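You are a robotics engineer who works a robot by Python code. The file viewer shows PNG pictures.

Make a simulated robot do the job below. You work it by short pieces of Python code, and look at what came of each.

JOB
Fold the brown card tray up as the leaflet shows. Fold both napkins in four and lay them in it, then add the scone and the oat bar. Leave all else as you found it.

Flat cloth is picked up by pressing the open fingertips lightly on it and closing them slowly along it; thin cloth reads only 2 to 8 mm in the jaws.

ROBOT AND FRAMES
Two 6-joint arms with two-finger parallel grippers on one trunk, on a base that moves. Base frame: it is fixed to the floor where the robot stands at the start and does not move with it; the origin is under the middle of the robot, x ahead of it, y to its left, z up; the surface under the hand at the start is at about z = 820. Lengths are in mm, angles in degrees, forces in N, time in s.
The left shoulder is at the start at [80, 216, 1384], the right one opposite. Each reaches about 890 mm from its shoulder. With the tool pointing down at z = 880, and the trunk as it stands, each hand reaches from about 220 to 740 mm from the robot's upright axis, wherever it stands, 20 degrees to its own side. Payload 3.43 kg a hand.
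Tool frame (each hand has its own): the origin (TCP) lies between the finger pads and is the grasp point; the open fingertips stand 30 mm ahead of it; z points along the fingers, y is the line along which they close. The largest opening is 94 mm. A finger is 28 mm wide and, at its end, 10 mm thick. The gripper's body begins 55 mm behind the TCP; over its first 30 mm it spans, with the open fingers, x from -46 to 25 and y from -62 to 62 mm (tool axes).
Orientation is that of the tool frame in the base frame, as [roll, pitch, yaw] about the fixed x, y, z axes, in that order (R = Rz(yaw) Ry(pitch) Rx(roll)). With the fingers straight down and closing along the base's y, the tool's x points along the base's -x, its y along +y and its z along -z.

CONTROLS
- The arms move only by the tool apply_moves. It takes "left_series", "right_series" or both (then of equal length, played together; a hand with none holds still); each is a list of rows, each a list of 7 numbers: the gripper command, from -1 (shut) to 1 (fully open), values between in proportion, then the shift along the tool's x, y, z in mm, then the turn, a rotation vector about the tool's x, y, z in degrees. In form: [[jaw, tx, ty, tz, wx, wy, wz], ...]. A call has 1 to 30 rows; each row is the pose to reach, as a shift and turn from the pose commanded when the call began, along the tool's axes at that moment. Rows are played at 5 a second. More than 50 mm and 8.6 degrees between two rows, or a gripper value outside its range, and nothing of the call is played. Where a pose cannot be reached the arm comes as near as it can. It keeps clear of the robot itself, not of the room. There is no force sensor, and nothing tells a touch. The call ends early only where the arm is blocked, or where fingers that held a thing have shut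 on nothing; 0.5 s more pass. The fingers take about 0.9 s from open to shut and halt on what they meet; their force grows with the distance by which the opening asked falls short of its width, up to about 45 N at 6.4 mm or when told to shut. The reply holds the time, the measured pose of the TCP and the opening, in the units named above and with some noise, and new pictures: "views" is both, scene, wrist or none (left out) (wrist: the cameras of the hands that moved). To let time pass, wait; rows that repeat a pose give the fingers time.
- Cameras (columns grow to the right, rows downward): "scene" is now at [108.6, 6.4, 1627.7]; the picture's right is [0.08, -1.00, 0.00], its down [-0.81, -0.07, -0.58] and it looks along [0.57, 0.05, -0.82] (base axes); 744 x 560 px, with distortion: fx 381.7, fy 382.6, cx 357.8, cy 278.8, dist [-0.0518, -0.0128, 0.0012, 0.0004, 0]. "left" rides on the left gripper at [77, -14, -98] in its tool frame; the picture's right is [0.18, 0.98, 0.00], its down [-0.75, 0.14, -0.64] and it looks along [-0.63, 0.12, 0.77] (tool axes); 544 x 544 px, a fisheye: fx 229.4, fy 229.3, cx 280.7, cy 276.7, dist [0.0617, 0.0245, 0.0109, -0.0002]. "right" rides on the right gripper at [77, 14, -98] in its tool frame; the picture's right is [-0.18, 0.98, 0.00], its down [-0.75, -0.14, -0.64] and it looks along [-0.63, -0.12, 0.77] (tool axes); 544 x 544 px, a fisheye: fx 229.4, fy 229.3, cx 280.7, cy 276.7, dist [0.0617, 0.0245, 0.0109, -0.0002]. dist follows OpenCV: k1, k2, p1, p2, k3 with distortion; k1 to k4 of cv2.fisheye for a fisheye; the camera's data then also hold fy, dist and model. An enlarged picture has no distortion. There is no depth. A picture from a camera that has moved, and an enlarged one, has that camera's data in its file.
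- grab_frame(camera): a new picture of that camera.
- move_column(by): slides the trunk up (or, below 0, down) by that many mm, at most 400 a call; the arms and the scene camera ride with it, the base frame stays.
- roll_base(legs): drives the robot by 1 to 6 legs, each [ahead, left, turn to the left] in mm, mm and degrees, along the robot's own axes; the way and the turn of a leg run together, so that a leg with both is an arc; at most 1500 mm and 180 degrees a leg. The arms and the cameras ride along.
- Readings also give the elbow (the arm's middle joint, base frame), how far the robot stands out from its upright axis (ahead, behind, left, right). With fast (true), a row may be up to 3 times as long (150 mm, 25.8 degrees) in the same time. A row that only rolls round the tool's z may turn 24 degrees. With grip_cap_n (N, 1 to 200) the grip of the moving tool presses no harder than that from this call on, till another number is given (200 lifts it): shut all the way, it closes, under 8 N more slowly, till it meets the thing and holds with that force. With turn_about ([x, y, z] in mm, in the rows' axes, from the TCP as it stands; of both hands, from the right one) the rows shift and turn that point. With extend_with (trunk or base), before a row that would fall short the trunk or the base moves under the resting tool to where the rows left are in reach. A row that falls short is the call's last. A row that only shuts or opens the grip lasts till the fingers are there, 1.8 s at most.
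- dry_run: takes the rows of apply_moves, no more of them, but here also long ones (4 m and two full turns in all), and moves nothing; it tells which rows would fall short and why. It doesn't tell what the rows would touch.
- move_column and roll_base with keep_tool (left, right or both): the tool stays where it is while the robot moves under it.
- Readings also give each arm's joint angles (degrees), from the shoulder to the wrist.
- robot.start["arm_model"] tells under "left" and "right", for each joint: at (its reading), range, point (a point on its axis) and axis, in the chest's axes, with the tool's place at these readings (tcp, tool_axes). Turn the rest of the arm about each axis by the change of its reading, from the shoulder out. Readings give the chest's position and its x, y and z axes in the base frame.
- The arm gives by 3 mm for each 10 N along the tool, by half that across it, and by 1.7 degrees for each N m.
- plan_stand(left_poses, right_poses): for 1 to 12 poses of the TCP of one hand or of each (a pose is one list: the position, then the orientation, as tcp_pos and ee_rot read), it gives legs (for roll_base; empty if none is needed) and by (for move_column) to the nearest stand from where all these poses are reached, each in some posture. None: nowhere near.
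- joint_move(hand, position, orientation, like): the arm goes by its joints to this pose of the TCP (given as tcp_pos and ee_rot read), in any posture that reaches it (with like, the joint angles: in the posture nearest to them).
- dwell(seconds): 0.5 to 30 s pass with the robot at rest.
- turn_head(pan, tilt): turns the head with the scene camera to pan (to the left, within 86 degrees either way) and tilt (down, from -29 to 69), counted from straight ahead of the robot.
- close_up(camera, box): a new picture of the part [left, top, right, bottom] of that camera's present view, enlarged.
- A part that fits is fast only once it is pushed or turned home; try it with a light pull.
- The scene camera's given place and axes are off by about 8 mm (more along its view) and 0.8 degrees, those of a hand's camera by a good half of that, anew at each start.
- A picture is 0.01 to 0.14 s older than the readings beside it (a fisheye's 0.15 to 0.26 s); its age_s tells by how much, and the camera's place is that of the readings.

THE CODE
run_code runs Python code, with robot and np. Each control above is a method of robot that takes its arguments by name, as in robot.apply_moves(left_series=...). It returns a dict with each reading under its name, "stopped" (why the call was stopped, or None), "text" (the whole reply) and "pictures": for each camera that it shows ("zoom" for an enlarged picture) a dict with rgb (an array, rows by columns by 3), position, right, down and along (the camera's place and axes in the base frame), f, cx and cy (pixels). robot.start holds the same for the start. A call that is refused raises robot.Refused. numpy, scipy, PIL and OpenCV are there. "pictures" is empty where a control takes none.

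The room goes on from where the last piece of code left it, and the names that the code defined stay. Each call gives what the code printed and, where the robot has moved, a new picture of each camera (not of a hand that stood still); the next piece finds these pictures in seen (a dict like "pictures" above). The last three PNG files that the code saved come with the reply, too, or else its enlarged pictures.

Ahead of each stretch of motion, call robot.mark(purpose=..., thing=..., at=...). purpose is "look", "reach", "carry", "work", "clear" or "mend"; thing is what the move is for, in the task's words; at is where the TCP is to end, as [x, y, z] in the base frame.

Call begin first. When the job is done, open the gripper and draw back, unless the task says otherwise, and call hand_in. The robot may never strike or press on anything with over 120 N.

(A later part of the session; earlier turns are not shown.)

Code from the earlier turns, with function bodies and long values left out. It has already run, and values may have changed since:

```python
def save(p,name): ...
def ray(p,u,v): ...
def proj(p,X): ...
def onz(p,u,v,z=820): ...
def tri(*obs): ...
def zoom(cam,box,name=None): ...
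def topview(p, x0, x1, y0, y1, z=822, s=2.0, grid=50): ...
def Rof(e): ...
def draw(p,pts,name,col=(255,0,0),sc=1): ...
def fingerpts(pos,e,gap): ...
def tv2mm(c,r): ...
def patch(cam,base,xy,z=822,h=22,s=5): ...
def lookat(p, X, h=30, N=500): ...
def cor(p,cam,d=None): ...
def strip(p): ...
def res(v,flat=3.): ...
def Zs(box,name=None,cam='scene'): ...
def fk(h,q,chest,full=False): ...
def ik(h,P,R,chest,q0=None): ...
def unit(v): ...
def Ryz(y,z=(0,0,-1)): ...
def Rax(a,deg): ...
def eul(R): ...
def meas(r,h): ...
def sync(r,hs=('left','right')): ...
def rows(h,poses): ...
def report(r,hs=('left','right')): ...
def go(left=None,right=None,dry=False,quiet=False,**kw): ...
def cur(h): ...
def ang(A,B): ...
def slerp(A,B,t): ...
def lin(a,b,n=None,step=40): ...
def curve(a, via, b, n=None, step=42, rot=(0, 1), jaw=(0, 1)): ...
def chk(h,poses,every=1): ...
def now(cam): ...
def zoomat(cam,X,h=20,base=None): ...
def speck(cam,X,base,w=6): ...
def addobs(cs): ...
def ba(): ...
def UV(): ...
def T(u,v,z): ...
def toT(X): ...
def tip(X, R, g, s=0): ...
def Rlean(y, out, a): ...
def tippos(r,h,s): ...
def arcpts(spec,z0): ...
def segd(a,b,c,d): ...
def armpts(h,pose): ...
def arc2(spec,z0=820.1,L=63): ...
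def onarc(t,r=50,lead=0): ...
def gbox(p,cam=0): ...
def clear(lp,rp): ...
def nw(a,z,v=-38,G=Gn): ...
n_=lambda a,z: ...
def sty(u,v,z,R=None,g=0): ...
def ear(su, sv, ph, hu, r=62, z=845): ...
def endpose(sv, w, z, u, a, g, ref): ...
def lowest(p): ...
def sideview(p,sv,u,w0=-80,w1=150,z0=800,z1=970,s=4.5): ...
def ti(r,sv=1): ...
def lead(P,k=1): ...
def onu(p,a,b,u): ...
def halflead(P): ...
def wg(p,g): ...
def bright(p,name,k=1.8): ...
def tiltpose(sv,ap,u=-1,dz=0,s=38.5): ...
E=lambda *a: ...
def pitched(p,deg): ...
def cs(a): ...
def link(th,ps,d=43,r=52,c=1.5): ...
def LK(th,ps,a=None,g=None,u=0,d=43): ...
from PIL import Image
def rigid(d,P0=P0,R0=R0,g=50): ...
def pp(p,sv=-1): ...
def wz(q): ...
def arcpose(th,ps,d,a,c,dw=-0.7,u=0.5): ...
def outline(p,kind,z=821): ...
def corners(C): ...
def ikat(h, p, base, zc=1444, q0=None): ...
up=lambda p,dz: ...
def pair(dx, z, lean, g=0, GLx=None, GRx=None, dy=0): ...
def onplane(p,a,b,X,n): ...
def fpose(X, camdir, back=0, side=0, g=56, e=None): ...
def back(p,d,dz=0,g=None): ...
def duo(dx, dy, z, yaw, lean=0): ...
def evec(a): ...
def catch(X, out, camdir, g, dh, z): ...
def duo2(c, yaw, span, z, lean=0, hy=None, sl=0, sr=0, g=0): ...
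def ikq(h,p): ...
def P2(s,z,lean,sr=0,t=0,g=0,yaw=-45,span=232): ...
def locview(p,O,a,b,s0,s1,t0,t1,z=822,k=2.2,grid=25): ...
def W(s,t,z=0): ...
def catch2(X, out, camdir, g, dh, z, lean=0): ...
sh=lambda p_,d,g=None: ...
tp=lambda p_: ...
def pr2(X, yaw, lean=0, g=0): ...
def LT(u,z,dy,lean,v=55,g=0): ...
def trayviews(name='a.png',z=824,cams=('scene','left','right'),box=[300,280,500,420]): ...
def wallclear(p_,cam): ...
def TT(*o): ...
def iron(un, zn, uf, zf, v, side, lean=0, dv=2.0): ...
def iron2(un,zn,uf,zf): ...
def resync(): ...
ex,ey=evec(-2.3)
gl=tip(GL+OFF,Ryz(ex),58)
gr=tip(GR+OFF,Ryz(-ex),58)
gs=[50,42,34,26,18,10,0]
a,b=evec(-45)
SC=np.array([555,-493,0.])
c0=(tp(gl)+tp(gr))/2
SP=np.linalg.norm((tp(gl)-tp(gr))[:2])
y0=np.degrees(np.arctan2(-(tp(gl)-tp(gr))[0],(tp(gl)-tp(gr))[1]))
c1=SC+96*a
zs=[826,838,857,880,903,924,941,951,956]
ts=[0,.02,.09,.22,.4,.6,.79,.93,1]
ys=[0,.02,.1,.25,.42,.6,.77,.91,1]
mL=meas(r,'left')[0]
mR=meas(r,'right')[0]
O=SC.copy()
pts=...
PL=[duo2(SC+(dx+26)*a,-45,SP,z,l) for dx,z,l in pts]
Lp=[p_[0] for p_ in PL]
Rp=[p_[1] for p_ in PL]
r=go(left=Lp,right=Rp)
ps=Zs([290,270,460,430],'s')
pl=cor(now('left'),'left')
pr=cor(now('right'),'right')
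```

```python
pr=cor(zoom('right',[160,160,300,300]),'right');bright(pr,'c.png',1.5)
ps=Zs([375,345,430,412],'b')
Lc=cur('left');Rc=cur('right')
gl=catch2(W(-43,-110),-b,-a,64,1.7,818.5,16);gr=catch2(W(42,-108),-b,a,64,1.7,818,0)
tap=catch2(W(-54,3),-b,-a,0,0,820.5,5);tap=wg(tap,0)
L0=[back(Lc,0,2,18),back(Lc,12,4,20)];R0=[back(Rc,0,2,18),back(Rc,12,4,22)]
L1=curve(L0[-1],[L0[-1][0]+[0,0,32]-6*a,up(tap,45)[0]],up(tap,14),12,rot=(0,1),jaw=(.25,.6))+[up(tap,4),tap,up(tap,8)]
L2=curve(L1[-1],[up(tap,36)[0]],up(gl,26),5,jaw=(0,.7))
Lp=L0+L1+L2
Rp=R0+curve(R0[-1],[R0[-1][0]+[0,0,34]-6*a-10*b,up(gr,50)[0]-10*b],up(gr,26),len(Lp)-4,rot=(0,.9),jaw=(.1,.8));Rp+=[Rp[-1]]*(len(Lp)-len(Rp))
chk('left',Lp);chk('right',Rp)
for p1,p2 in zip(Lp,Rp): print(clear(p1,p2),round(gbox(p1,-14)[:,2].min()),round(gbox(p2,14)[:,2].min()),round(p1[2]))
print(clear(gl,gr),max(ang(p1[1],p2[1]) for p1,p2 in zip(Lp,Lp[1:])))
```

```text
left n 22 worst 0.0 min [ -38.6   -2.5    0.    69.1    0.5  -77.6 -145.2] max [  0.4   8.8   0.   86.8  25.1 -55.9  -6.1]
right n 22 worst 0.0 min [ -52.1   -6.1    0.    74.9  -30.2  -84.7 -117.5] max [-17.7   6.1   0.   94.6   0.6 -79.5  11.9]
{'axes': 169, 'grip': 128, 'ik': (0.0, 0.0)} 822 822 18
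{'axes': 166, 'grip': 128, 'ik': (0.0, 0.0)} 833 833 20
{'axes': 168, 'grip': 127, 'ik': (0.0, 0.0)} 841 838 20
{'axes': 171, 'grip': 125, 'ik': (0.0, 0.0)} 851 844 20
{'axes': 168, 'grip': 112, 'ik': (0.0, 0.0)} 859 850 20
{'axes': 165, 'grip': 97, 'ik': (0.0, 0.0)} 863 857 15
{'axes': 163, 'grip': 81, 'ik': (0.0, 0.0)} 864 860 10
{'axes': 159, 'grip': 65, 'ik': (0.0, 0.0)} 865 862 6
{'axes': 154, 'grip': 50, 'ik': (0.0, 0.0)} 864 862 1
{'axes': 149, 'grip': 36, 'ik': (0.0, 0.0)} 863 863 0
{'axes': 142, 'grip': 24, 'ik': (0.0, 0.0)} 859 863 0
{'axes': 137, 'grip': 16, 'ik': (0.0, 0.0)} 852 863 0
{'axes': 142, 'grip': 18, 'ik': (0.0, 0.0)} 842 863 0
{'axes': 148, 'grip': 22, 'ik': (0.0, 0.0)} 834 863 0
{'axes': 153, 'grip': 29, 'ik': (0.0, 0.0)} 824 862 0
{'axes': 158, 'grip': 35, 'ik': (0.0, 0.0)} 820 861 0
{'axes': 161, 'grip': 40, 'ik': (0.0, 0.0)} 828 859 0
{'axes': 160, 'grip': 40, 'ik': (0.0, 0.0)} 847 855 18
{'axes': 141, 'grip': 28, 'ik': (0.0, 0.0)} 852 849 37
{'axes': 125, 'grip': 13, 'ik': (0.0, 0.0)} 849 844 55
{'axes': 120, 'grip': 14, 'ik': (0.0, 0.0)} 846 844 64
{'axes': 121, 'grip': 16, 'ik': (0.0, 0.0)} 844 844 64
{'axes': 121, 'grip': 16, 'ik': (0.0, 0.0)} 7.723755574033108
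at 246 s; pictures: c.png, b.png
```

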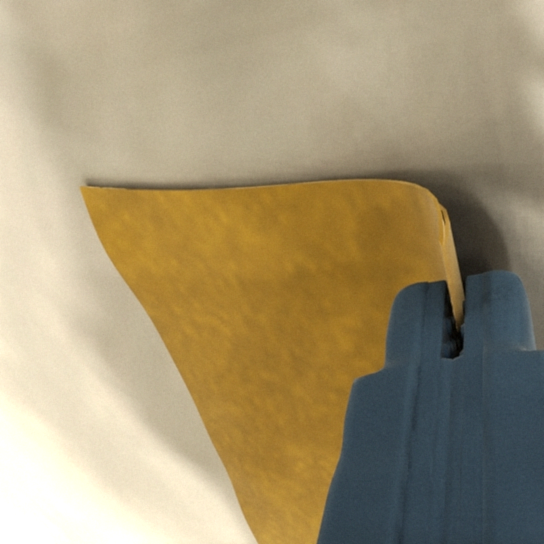

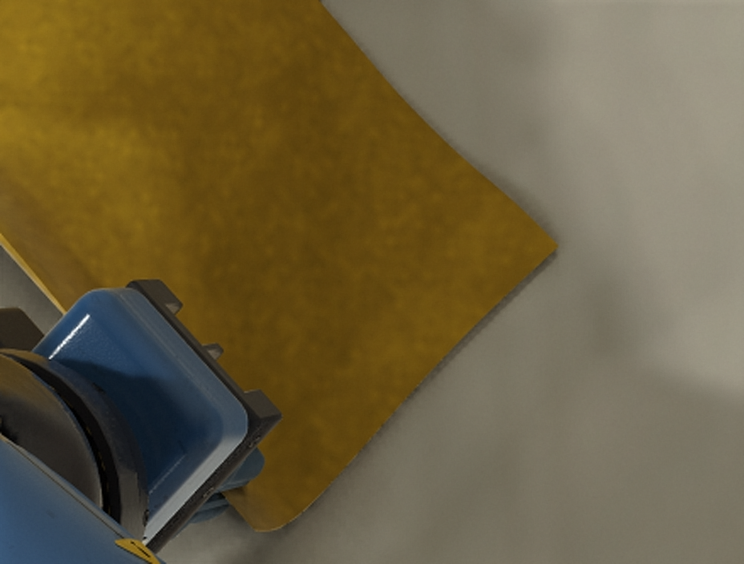

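```python
robot.mark(purpose='reach',thing='yellow napkin, middle of its fold',at=list(map(float,tap[0])))
r=go(left=Lp[:14],right=Rp[:14])
ps=Zs([290,270,460,430],'s');pl=cor(now('left'),'left');pr=cor(now('right'),'right')
Image.fromarray(np.vstack([locview(q_,O,a,b,-100,110,-180,180) for q_ in(ps,pl,pr)])).save('a.png')
```

```text
left at [ 516.8 -450.9  865.3] err [-0.3 -0.1 -0.2] rot err [ 0.1 -0.1  0.1] gap 0.0 q [-22.0, 7.9, 0.0, 73.7, 1.9, -77.0, -23.1]
right at [ 479.  -584.3  899.4] err [0.1 1.  0.2] rot err [ 0.1  0.2 -0. ] gap 56.1 q [-24.4, -2.1, 0.0, 91.5, -4.6, -81.5, -87.6]
t 249.6 stopped None chest [57.0, -504.6, 1506.3]
at 250 s; pictures: scene, right, left, s.png, a.png
```

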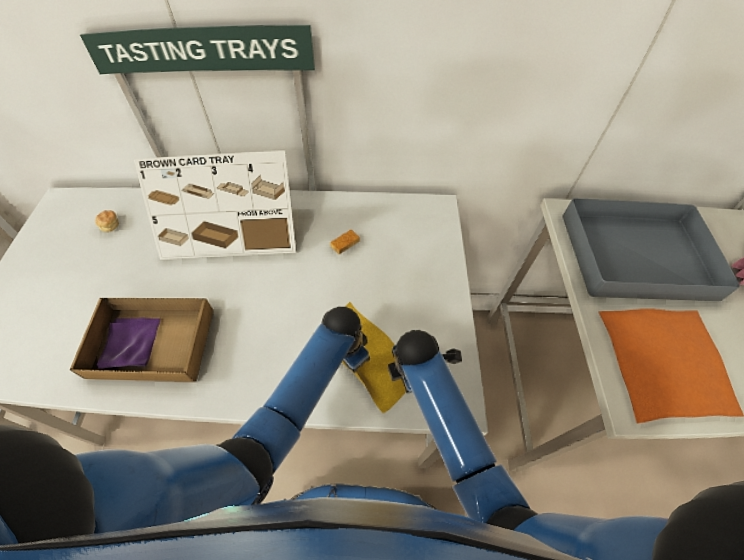

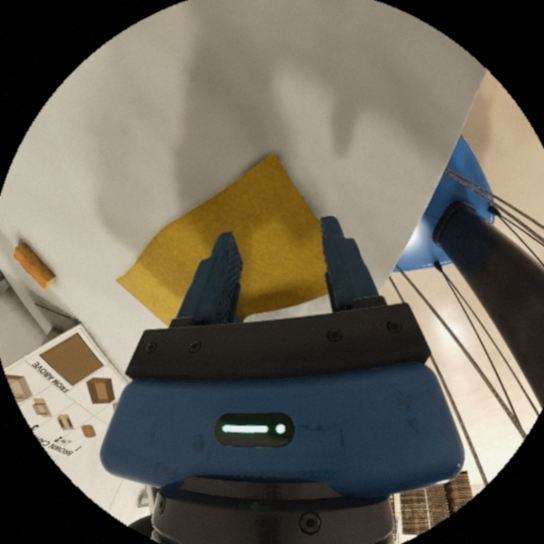

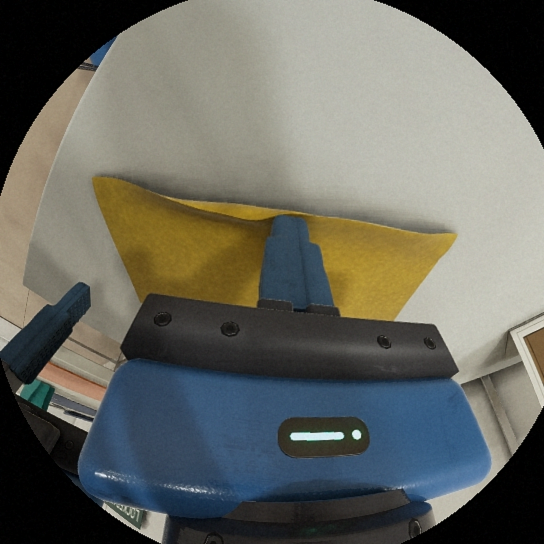

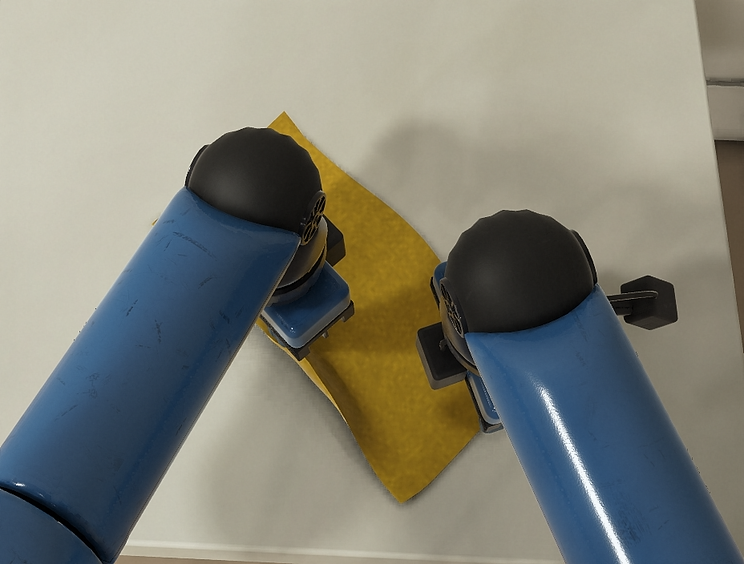

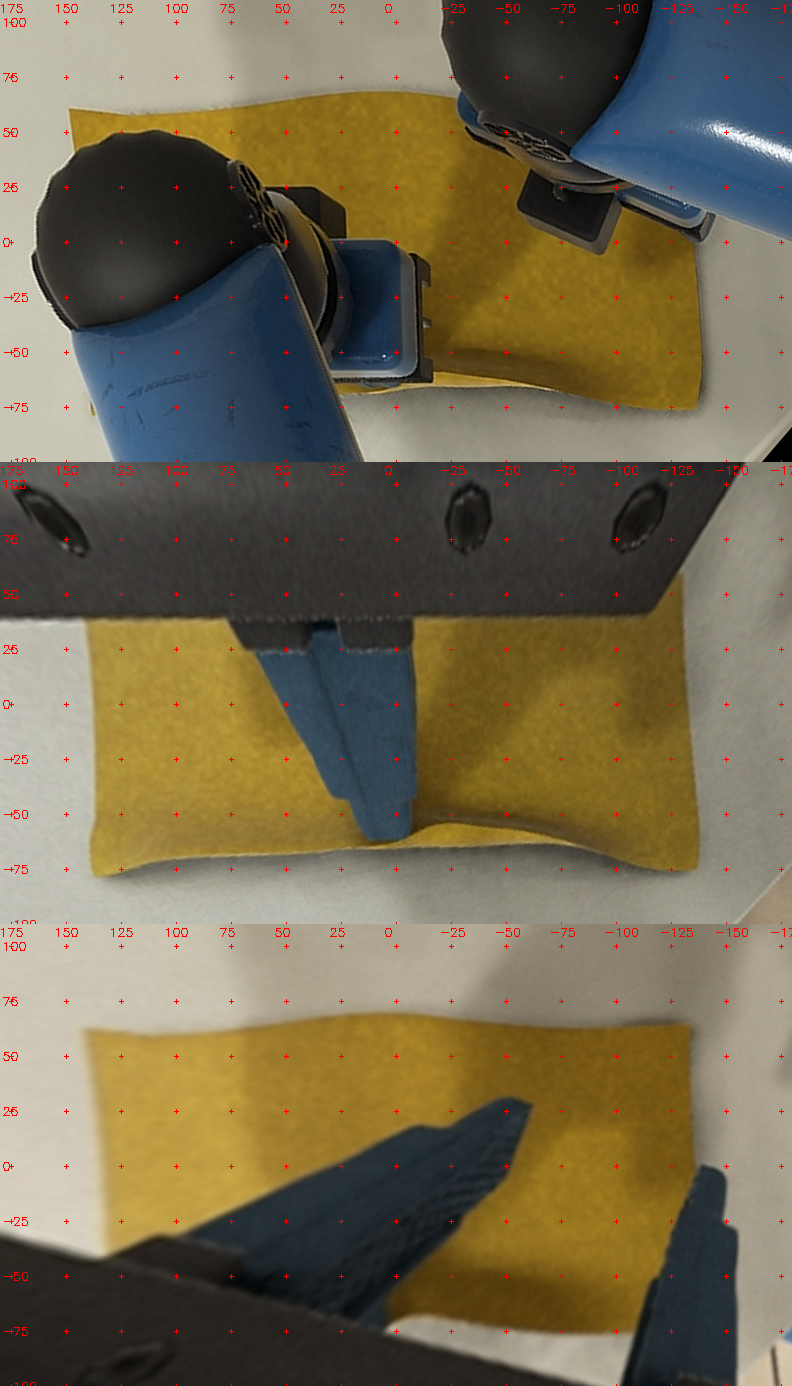

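```python
XL=W(-46,-111);XR=W(40,-107.5)
gl=catch2(XL,-b,-a,64,1.7,818.5,16);gr=catch2(XR,-b,a,64,1.7,818,0)
tap2=sh(tap,-8*a)
L1=[sh(up(tap,7),-4*a),up(tap2,1.5),tap2,up(tap2,9)]
Lp2=L1+curve(L1[-1],[up(tap2,36)[0]],up(gl,22),5,jaw=(0,.7))
Rp2=curve(cur('right'),[up(gr,46)[0]-4*b],up(gr,22),len(Lp2),rot=(0,.6),jaw=(0,.5))
print([clear(p1,p2)['grip'] for p1,p2 in zip(Lp2,Rp2)],[clear(p1,p2)['axes'] for p1,p2 in zip(Lp2,Rp2)])
robot.mark(purpose='work',thing='yellow napkin, crease the middle of the fold',at=list(map(float,tap2[0])))
r=go(left=Lp2[:3],right=Rp2[:3],quiet=True);print(r['left_tcp_pos'],tap2[0])
robot.mark(purpose='reach',thing='yellow napkin, short end of the half-folded strip',at=list(map(float,gl[0])))
r=go(left=Lp2[3:],right=Rp2[3:])
ps=Zs([290,270,460,430],'s');pl=cor(now('left'),'left');pr=cor(now('right'),'right')
Image.fromarray(np.vstack([locview(q_,O,a,b,-100,110,-180,180) for q_ in(ps,pl,pr)])).save('a.png')
```

```text
[27, 33, 37, 40, 43, 31, 16, 16, 17] [151, 156, 158, 161, 162, 144, 128, 121, 122]
[511.7, -445.3, 852.3] [ 511.4 -445.2  851.5]
left at [ 437.4 -533.7  873.7] err [-0.3 -0.1  0.1] rot err [-0.  -0.1  0.1] gap 63.6 q [-38.9, -2.9, 0.0, 86.6, 0.2, -67.5, -5.7]
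right at [ 506.2 -596.9  871.2] err [-0.6  0.9  0.4] rot err [-0.  0. -0.] gap 64.3 q [-18.3, 6.1, 0.0, 77.2, 0.6, -82.2, -116.9]
t 252.5 stopped None chest [56.4, -504.6, 1506.2]
at 252 s; pictures: scene, right, left, s.png, a.png
```

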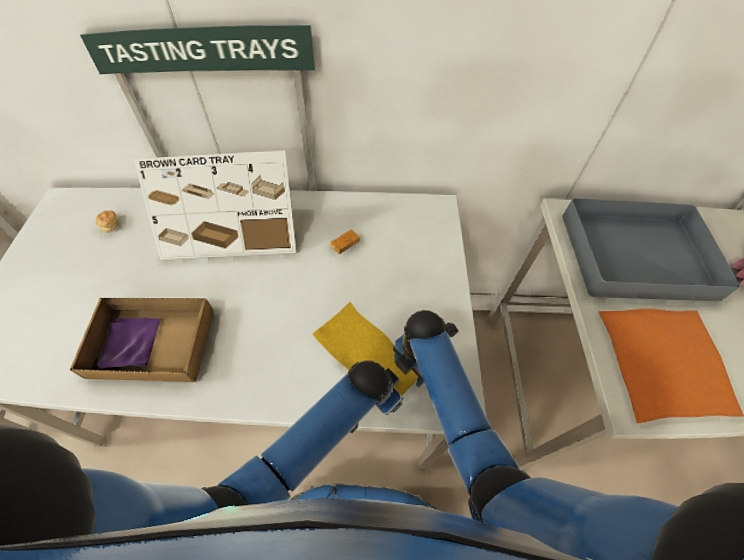

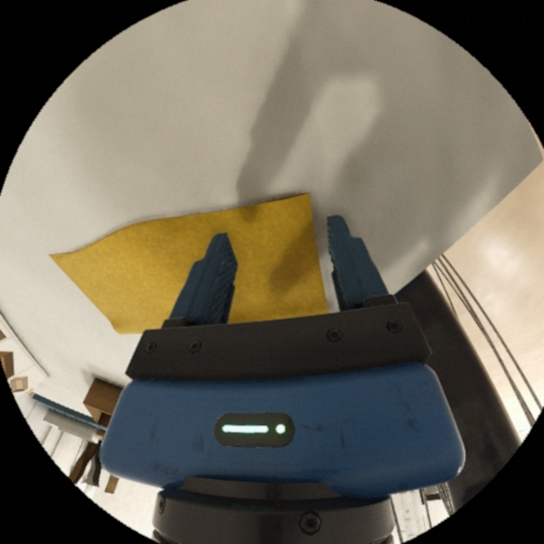

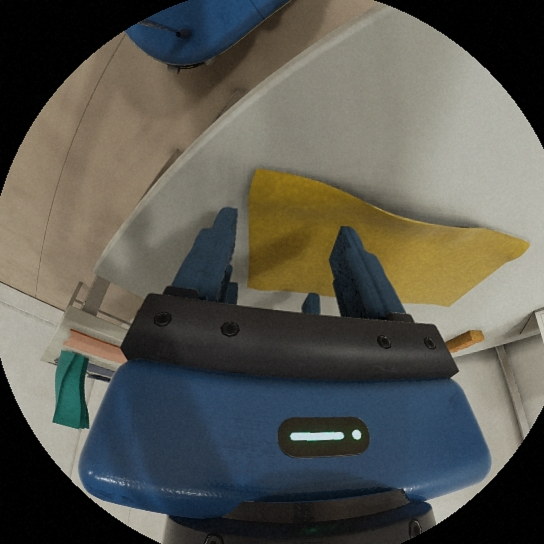

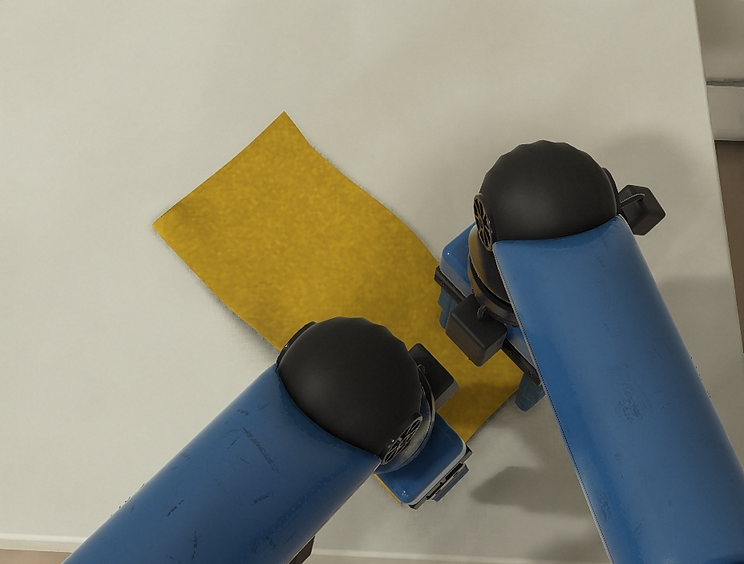

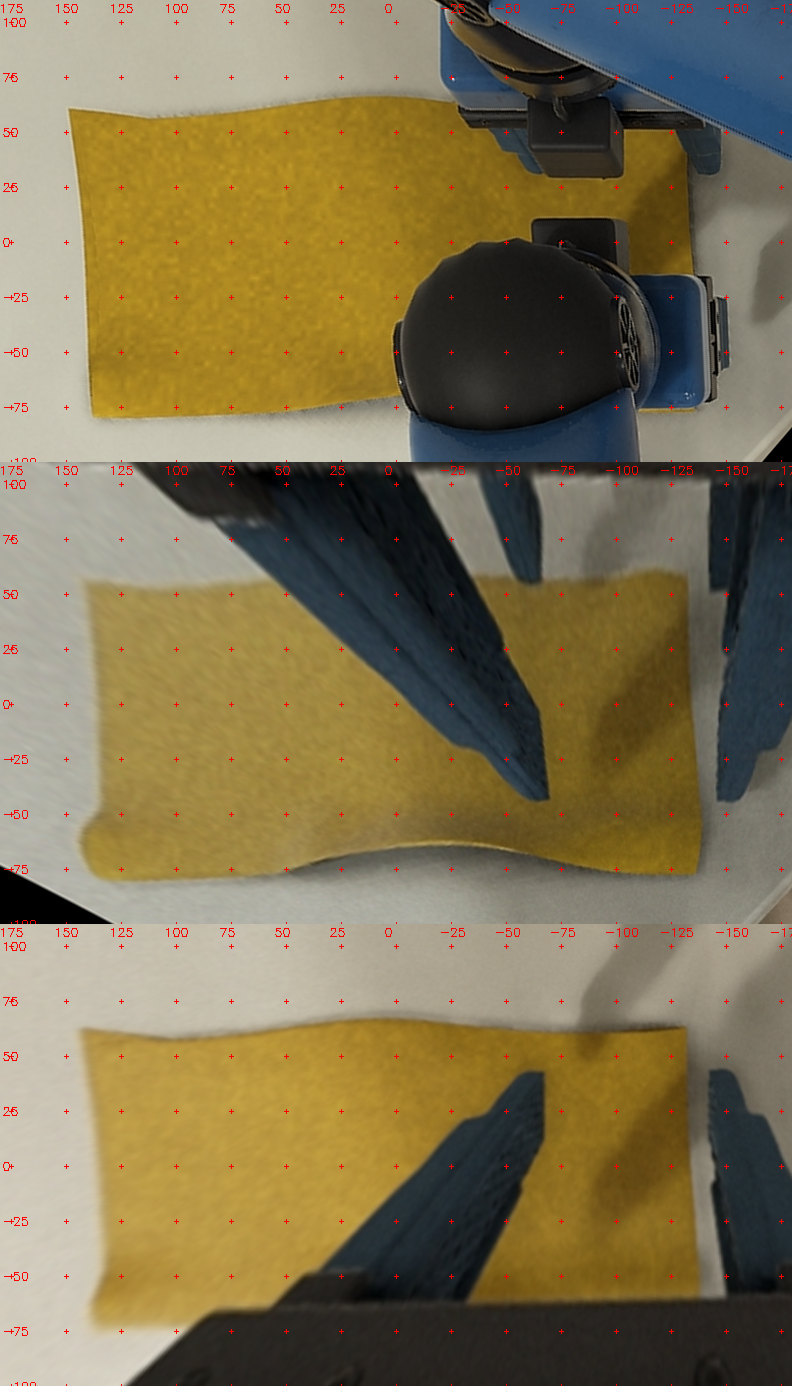

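```python
XL=W(-46,-111);XR=W(38.5,-106)
gl=catch2(XL,-b,-a,64,1.7,818.5,16);gr=catch2(XR,-b,a,64,1.7,818,0)
r=go(left=[up(gl,12),up(gl,4),gl],right=[up(gr,12),up(gr,4),gr])
p=zoom('left',[170,110,410,350]);bright(p,'b.png',1.5)
p=zoom('right',[150,110,390,350]);bright(p,'c.png',1.3)
```

```text
left at [ 438.  -534.   853.5] err [ 0.3 -0.4  1.9] rot err [-0.2 -0.1  0.1] gap 63.6 q [-38.7, -1.9, 0.0, 81.7, 0.4, -63.5, -5.9]
right at [ 506.9 -594.8  851.1] err [0.1 0.9 2.3] rot err [ 0.1 -0.1 -0.1] gap 64.3 q [-18.6, 7.3, 0.0, 71.9, 0.6, -77.9, -116.7]
t 253.3 stopped None chest [55.6, -504.5, 1506.4]
at 253 s; pictures: scene, right, left, b.png, c.png
```

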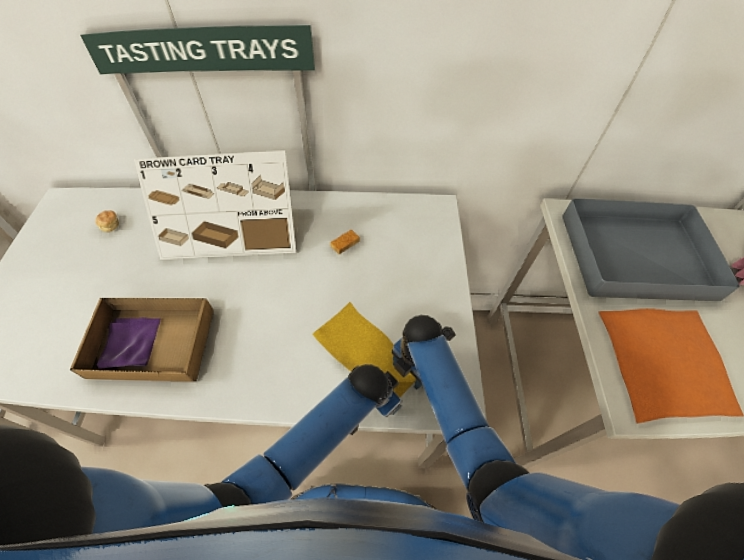

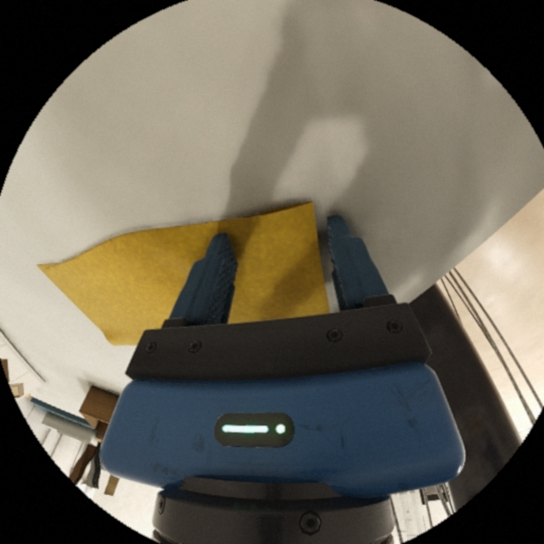

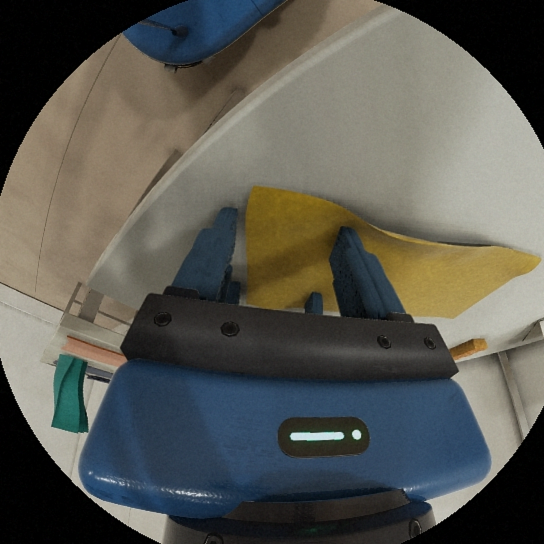

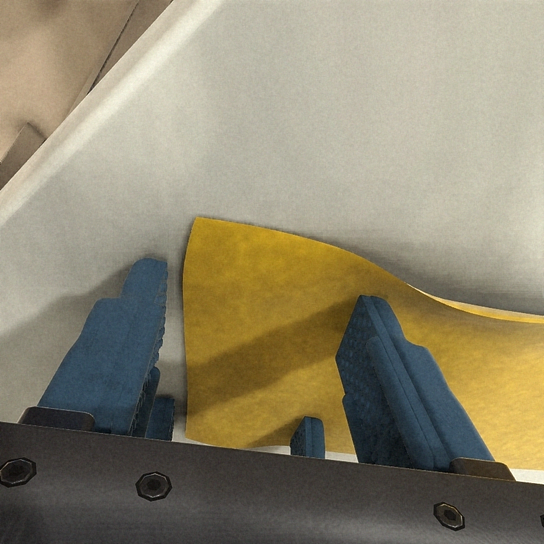

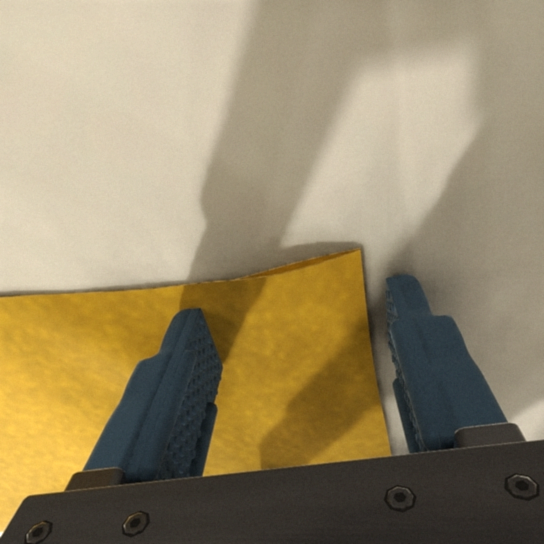

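```python
gs=[58,52,46,40,34,28,22,16,8,0,0]
prev=[64]+gs
Lp=[wg(catch2(XL+b*1.5*min(i+1,10),-b,-a,g0,1.7,818.5,16),g) for i,(g0,g) in enumerate(zip(prev,gs))]
Rp=[wg(catch2(XR+b*1.5*min(i+1,10),-b,a,g0,1.7,818,0),g) for i,(g0,g) in enumerate(zip(prev,gs))]
robot.mark(purpose='work',thing='yellow napkin, catch both layers at the short end',at=list(map(float,Lp[-1][0])))
r=go(left=Lp,right=Rp)
p=zoom('left',[220,140,370,290]);bright(p,'b.png',1.7)
p=zoom('right',[200,150,350,300]);bright(p,'c.png',1.4)
```

```text
left at [ 447.5 -524.6  853.9] err [ 0.  -0.8  2.9] rot err [-0.4 -0.2  0.1] gap 6.7 q [-37.6, -1.8, 0.0, 81.6, -1.4, -63.2, -6.1]
right at [ 515.6 -585.5  851.5] err [-1.   0.4  3.3] rot err [-0.3 -0.  -0. ] gap 5.3 q [-19.1, 8.2, 0.0, 70.7, 1.3, -76.0, -116.4]
t 255.7 stopped None chest [55.0, -504.7, 1506.2]
at 256 s; pictures: scene, right, left, b.png, c.png
```

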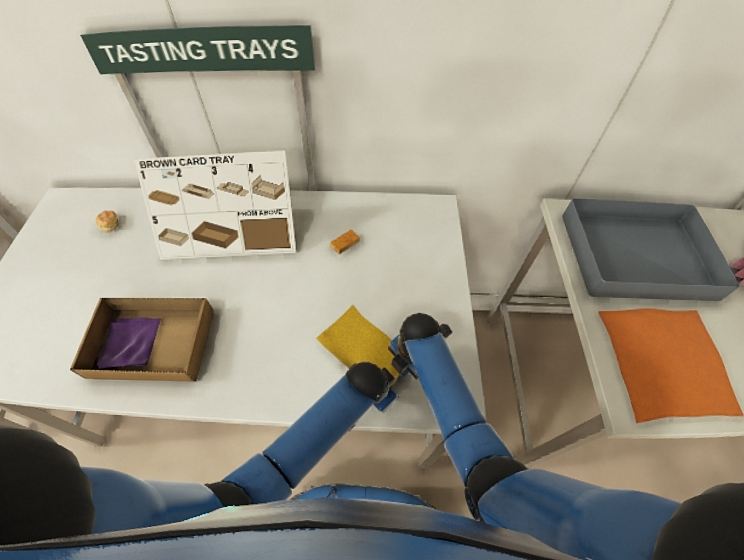

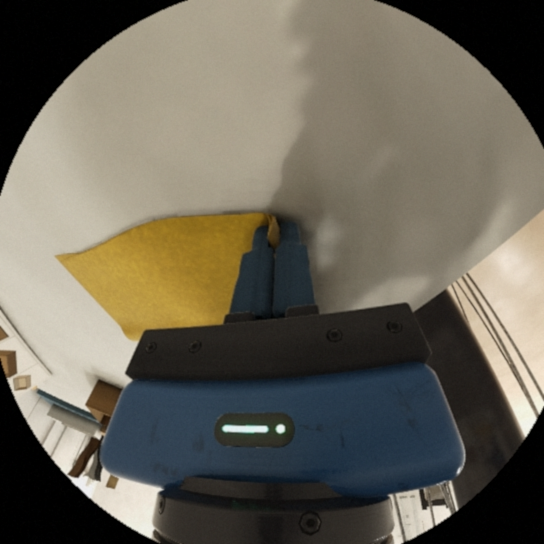

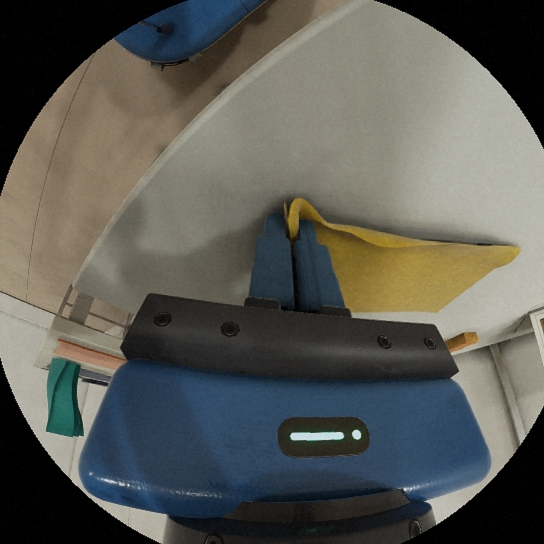

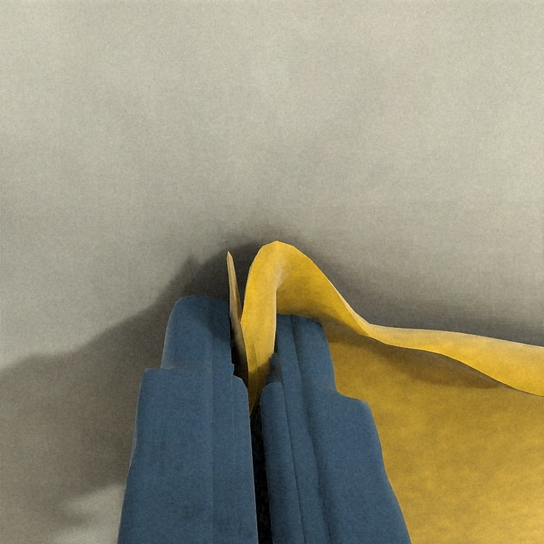

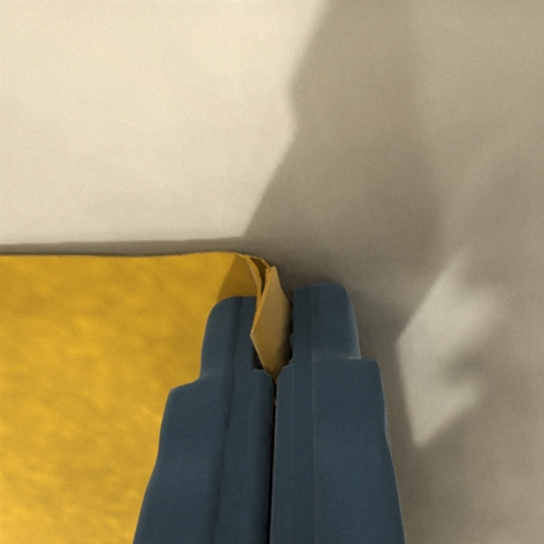

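```python
BL=cur('left');BR=cur('right')
C0=(tp(BL)+tp(BR))/2;C0[2]=tp(BR)[2];AX=-a.copy()
YW=3.9-45
X1=np.array([600,-502,1130.])
N=12;PL=[]
zs=[824,840,866,897,931,966,1001,1035,1066,1094,1116,1130]
for i,z in enumerate(zs):
    t=max(0,(z-835)/(1130-835))**1.15;tt=(i+1)/N
    X=np.r_[C0[:2]*(1-t)+X1[:2]*t,z]
    PL.append(pr2(X,YW*np.clip((tt-.15)/.85,0,1),26*np.clip((tt-.2)/.8,0,1)))
Lp=[p_[0] for p_ in PL];Rp=[p_[1] for p_ in PL]
chk('left',Lp);chk('right',Rp)
print([clear(*p_) for p_ in PL[::3]+PL[-1:]]);print(PL[-1][0][1][:,2],PL[-1][1][1][:,2])
robot.mark(purpose='carry',thing='yellow napkin, half folded, to the tray',at=list(map(float,Lp[-1][0])))
r=go(left=Lp[:3],right=Rp[:3])
p=zoom('left',[220,100,450,330]);bright(p,'b.png',1.6)
p=zoom('right',[130,110,360,340]);bright(p,'c.png',1.3)
```

```text
left n 12 worst 0.0 min [-37.5  -2.8   0.   82.1  -2.8 -97.2 -69.2] max [-18.2   8.8   0.  120.9   4.3 -64.1  -6.3]
right n 12 worst 0.0 min [ -25.6    5.5    0.    71.1  -10.6 -101.4 -116.7] max [-18.3  14.    0.  115.    2.5 -76.3 -73.1]
[{'axes': 120, 'grip': 15, 'ik': (0.0, 0.0)}, {'axes': 120, 'grip': 15, 'ik': (0.0, 0.0)}, {'axes': 120, 'grip': 15, 'ik': (0.0, 0.0)}, {'axes': 120, 'grip': 15, 'ik': (0.0, 0.0)}, {'axes': 120, 'grip': 15, 'ik': (0.0, 0.0)}]
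[ 0.5 -0.2 -0.8] [ 0.5  0.  -0.9]
left at [ 457.9 -517.1  899. ] err [-0.3  0.1  0.4] rot err [-0.2 -0.1  0.2] gap 2.9 q [-35.7, -3.1, 0.0, 91.2, -1.1, -71.3, -13.3]
right at [ 521.4 -583.8  896.5] err [-0.5  1.   0.5] rot err [-0.2  0.1  0. ] gap 2.9 q [-18.9, 6.4, 0.0, 81.4, 1.7, -83.2, -111.7]
t 257.2 stopped None chest [56.4, -504.6, 1506.2]
at 257 s; pictures: scene, right, left, b.png, c.png
```

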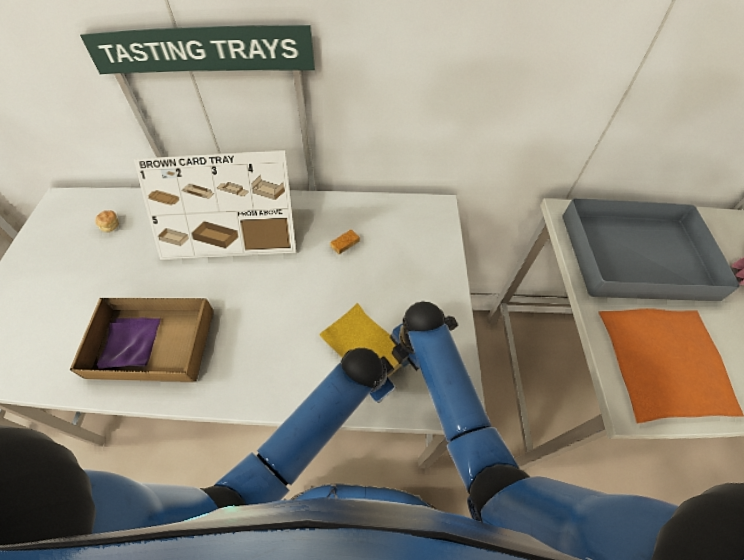

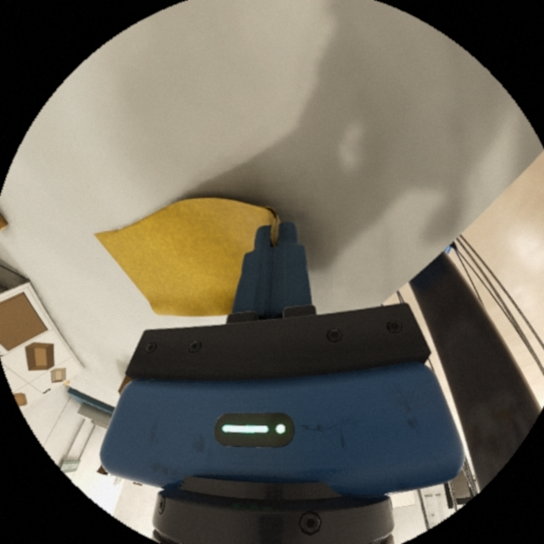

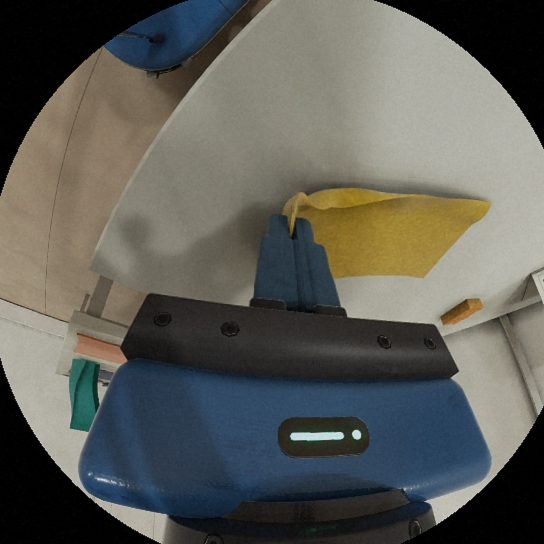

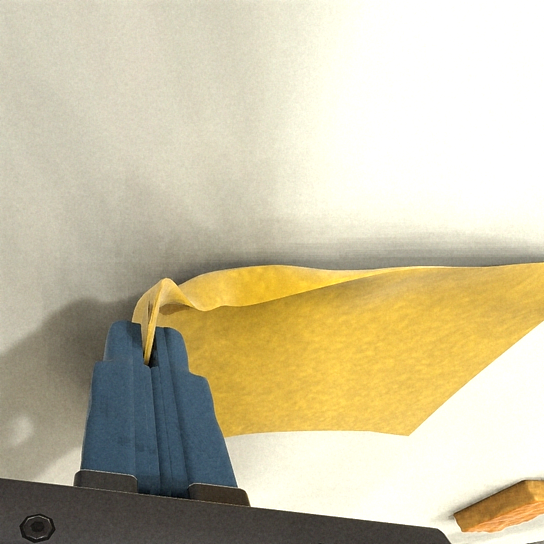

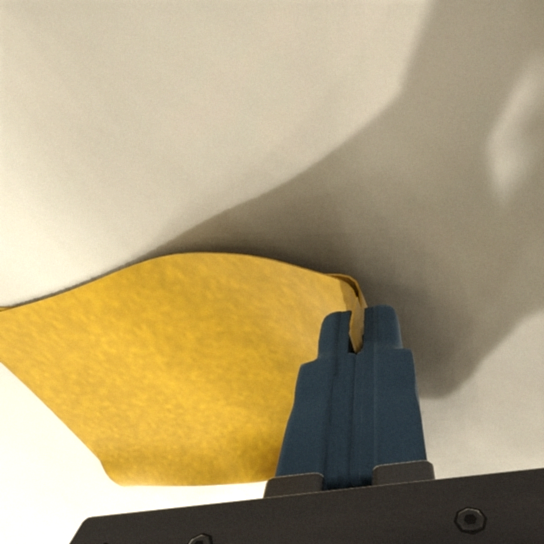

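```python
r=go(left=Lp[3:],right=Rp[3:])
pl=cor(zoom('left',[150,80,350,280]),'left');bright(pl,'b.png',1.4)
pr=cor(zoom('right',[220,110,400,290]),'right');bright(pr,'c.png',1.2)
ps=Zs([310,240,450,380],'a')
```

```text
left at [ 578.3 -452.8 1157.7] err [-0.1  0.1  0.2] rot err [-0.1 -0.  -0.1] gap 2.9 q [-18.3, 8.7, 0.0, 121.3, 4.3, -96.9, -69.2]
right at [ 590.9 -544.7 1157.3] err [0.5 0.3 0.1] rot err [-0.   0.2 -0.1] gap 2.9 q [-25.7, 14.0, 0.0, 115.3, -10.6, -101.6, -73.1]
t 260.1 stopped None chest [56.8, -504.5, 1506.2]
at 260 s; pictures: scene, right, left, b.png, c.png, a.png
```

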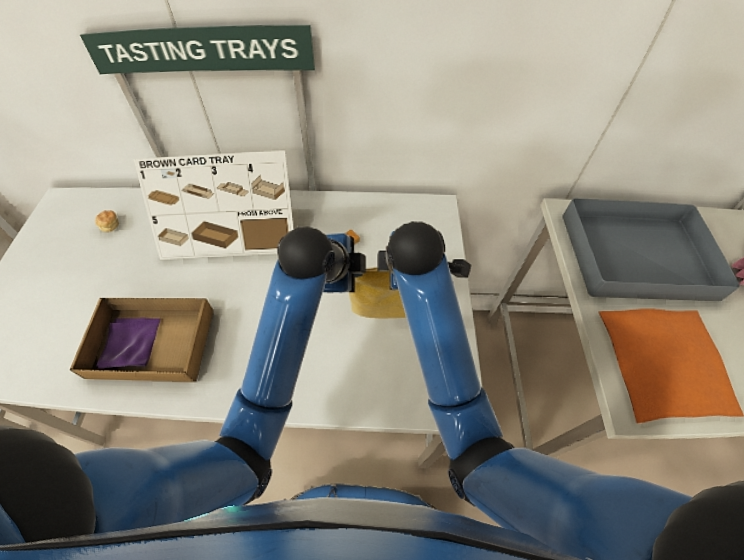

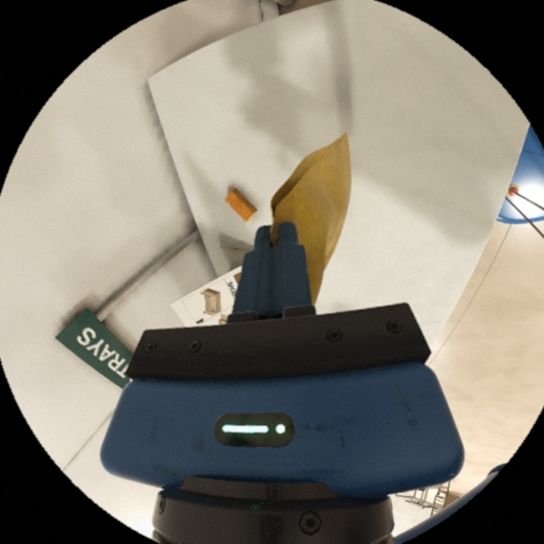

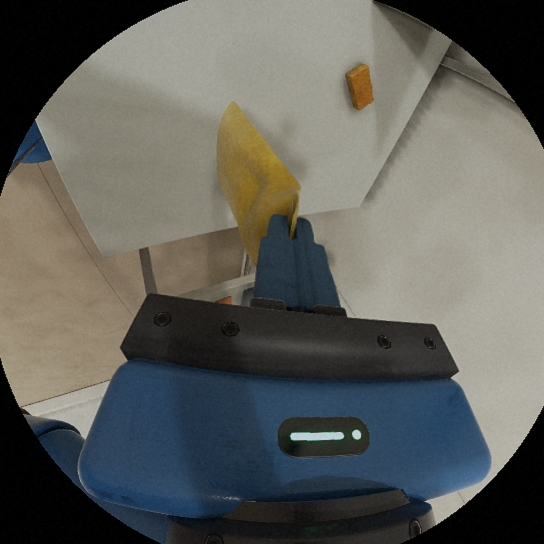

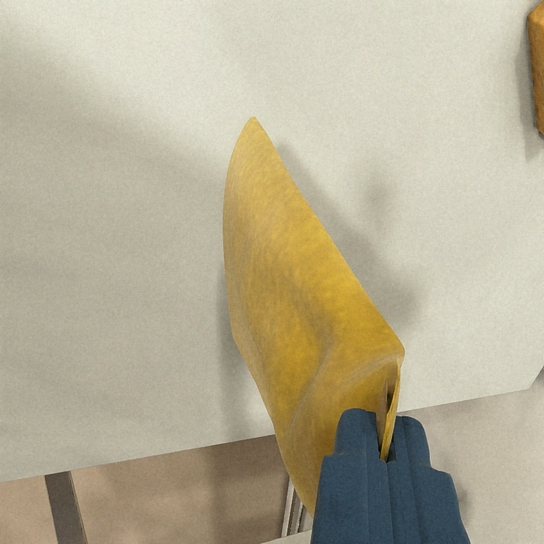

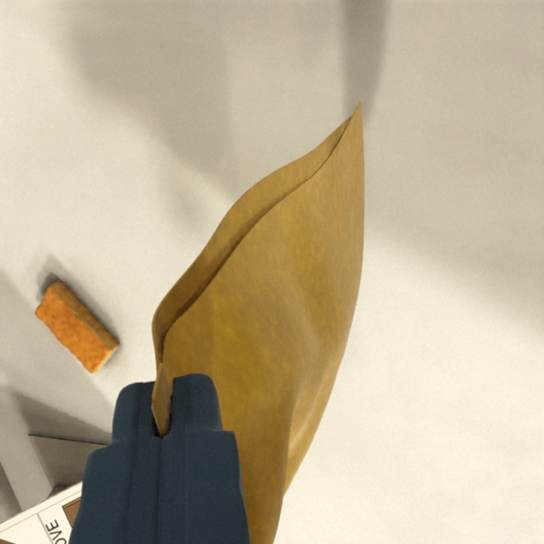

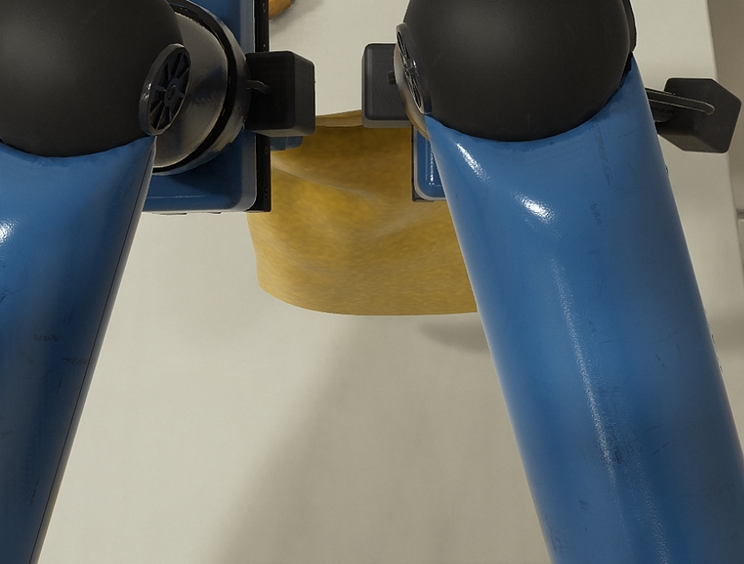

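```python
print(tri((pl,254,117),(ps,260,287)))
o,d=ray(pr,359,102)
for z in(885,892,900): print(o+d*(z-o[2])/d[2])
for z in(890,900): print(onz(ps,380,315,z))
print(tp(cur('left')),tp(cur('right')))
```

```text
(array([ 637.8, -445. ,  888.5]), [1.8, 1.8])
[ 629.5 -581.7  885. ]
[ 627.5 -582.6  892. ]
[ 625.3 -583.6  900. ]
[ 620.7 -520.8  890. ]
[ 615.3 -520.6  900. ]
[ 593.2 -460.1 1132.5] [ 605.1 -544.  1131.1]
at 260 s; pictures: none, as the robot has not moved
```

```python
robot.mark(purpose='carry',thing='yellow napkin, half folded, to the tray',at=[578.,2.,1157.])
r=robot.roll_base(legs=[[-13,547,0]]);sync(r);report(r);print(r['robot x, y, heading'])
pl=cor(zoom('left',[110,50,370,310]),'left');bright(pl,'b.png',1.5)
pr=cor(zoom('right',[200,60,440,300]),'right');bright(pr,'c.png',1.3)
ps=Zs([280,240,450,390],'a')
print(toT(tp(cur('left'))),toT(tp(cur('right'))))
```

```text
left at [ 568.8   91.6 1157.7] err [0. 0. 0.] rot err [0. 0. 0.] gap 2.9 q [-18.3, 8.7, 0.0, 121.3, 4.3, -96.9, -69.2]
right at [ 580.8   -0.3 1157.1] err [0. 0. 0.] rot err [0. 0. 0.] gap 2.9 q [-25.7, 14.0, 0.0, 115.3, -10.6, -101.6, -73.1]
t 264.2 stopped None chest [47.1, 41.2, 1506.2]
[45.6, 44.4, -0.6]
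[  45.8   -8.9 1132.6] [  51.9  -93.1 1130.9]
at 264 s; pictures: scene, right, left, b.png, c.png, a.png
```

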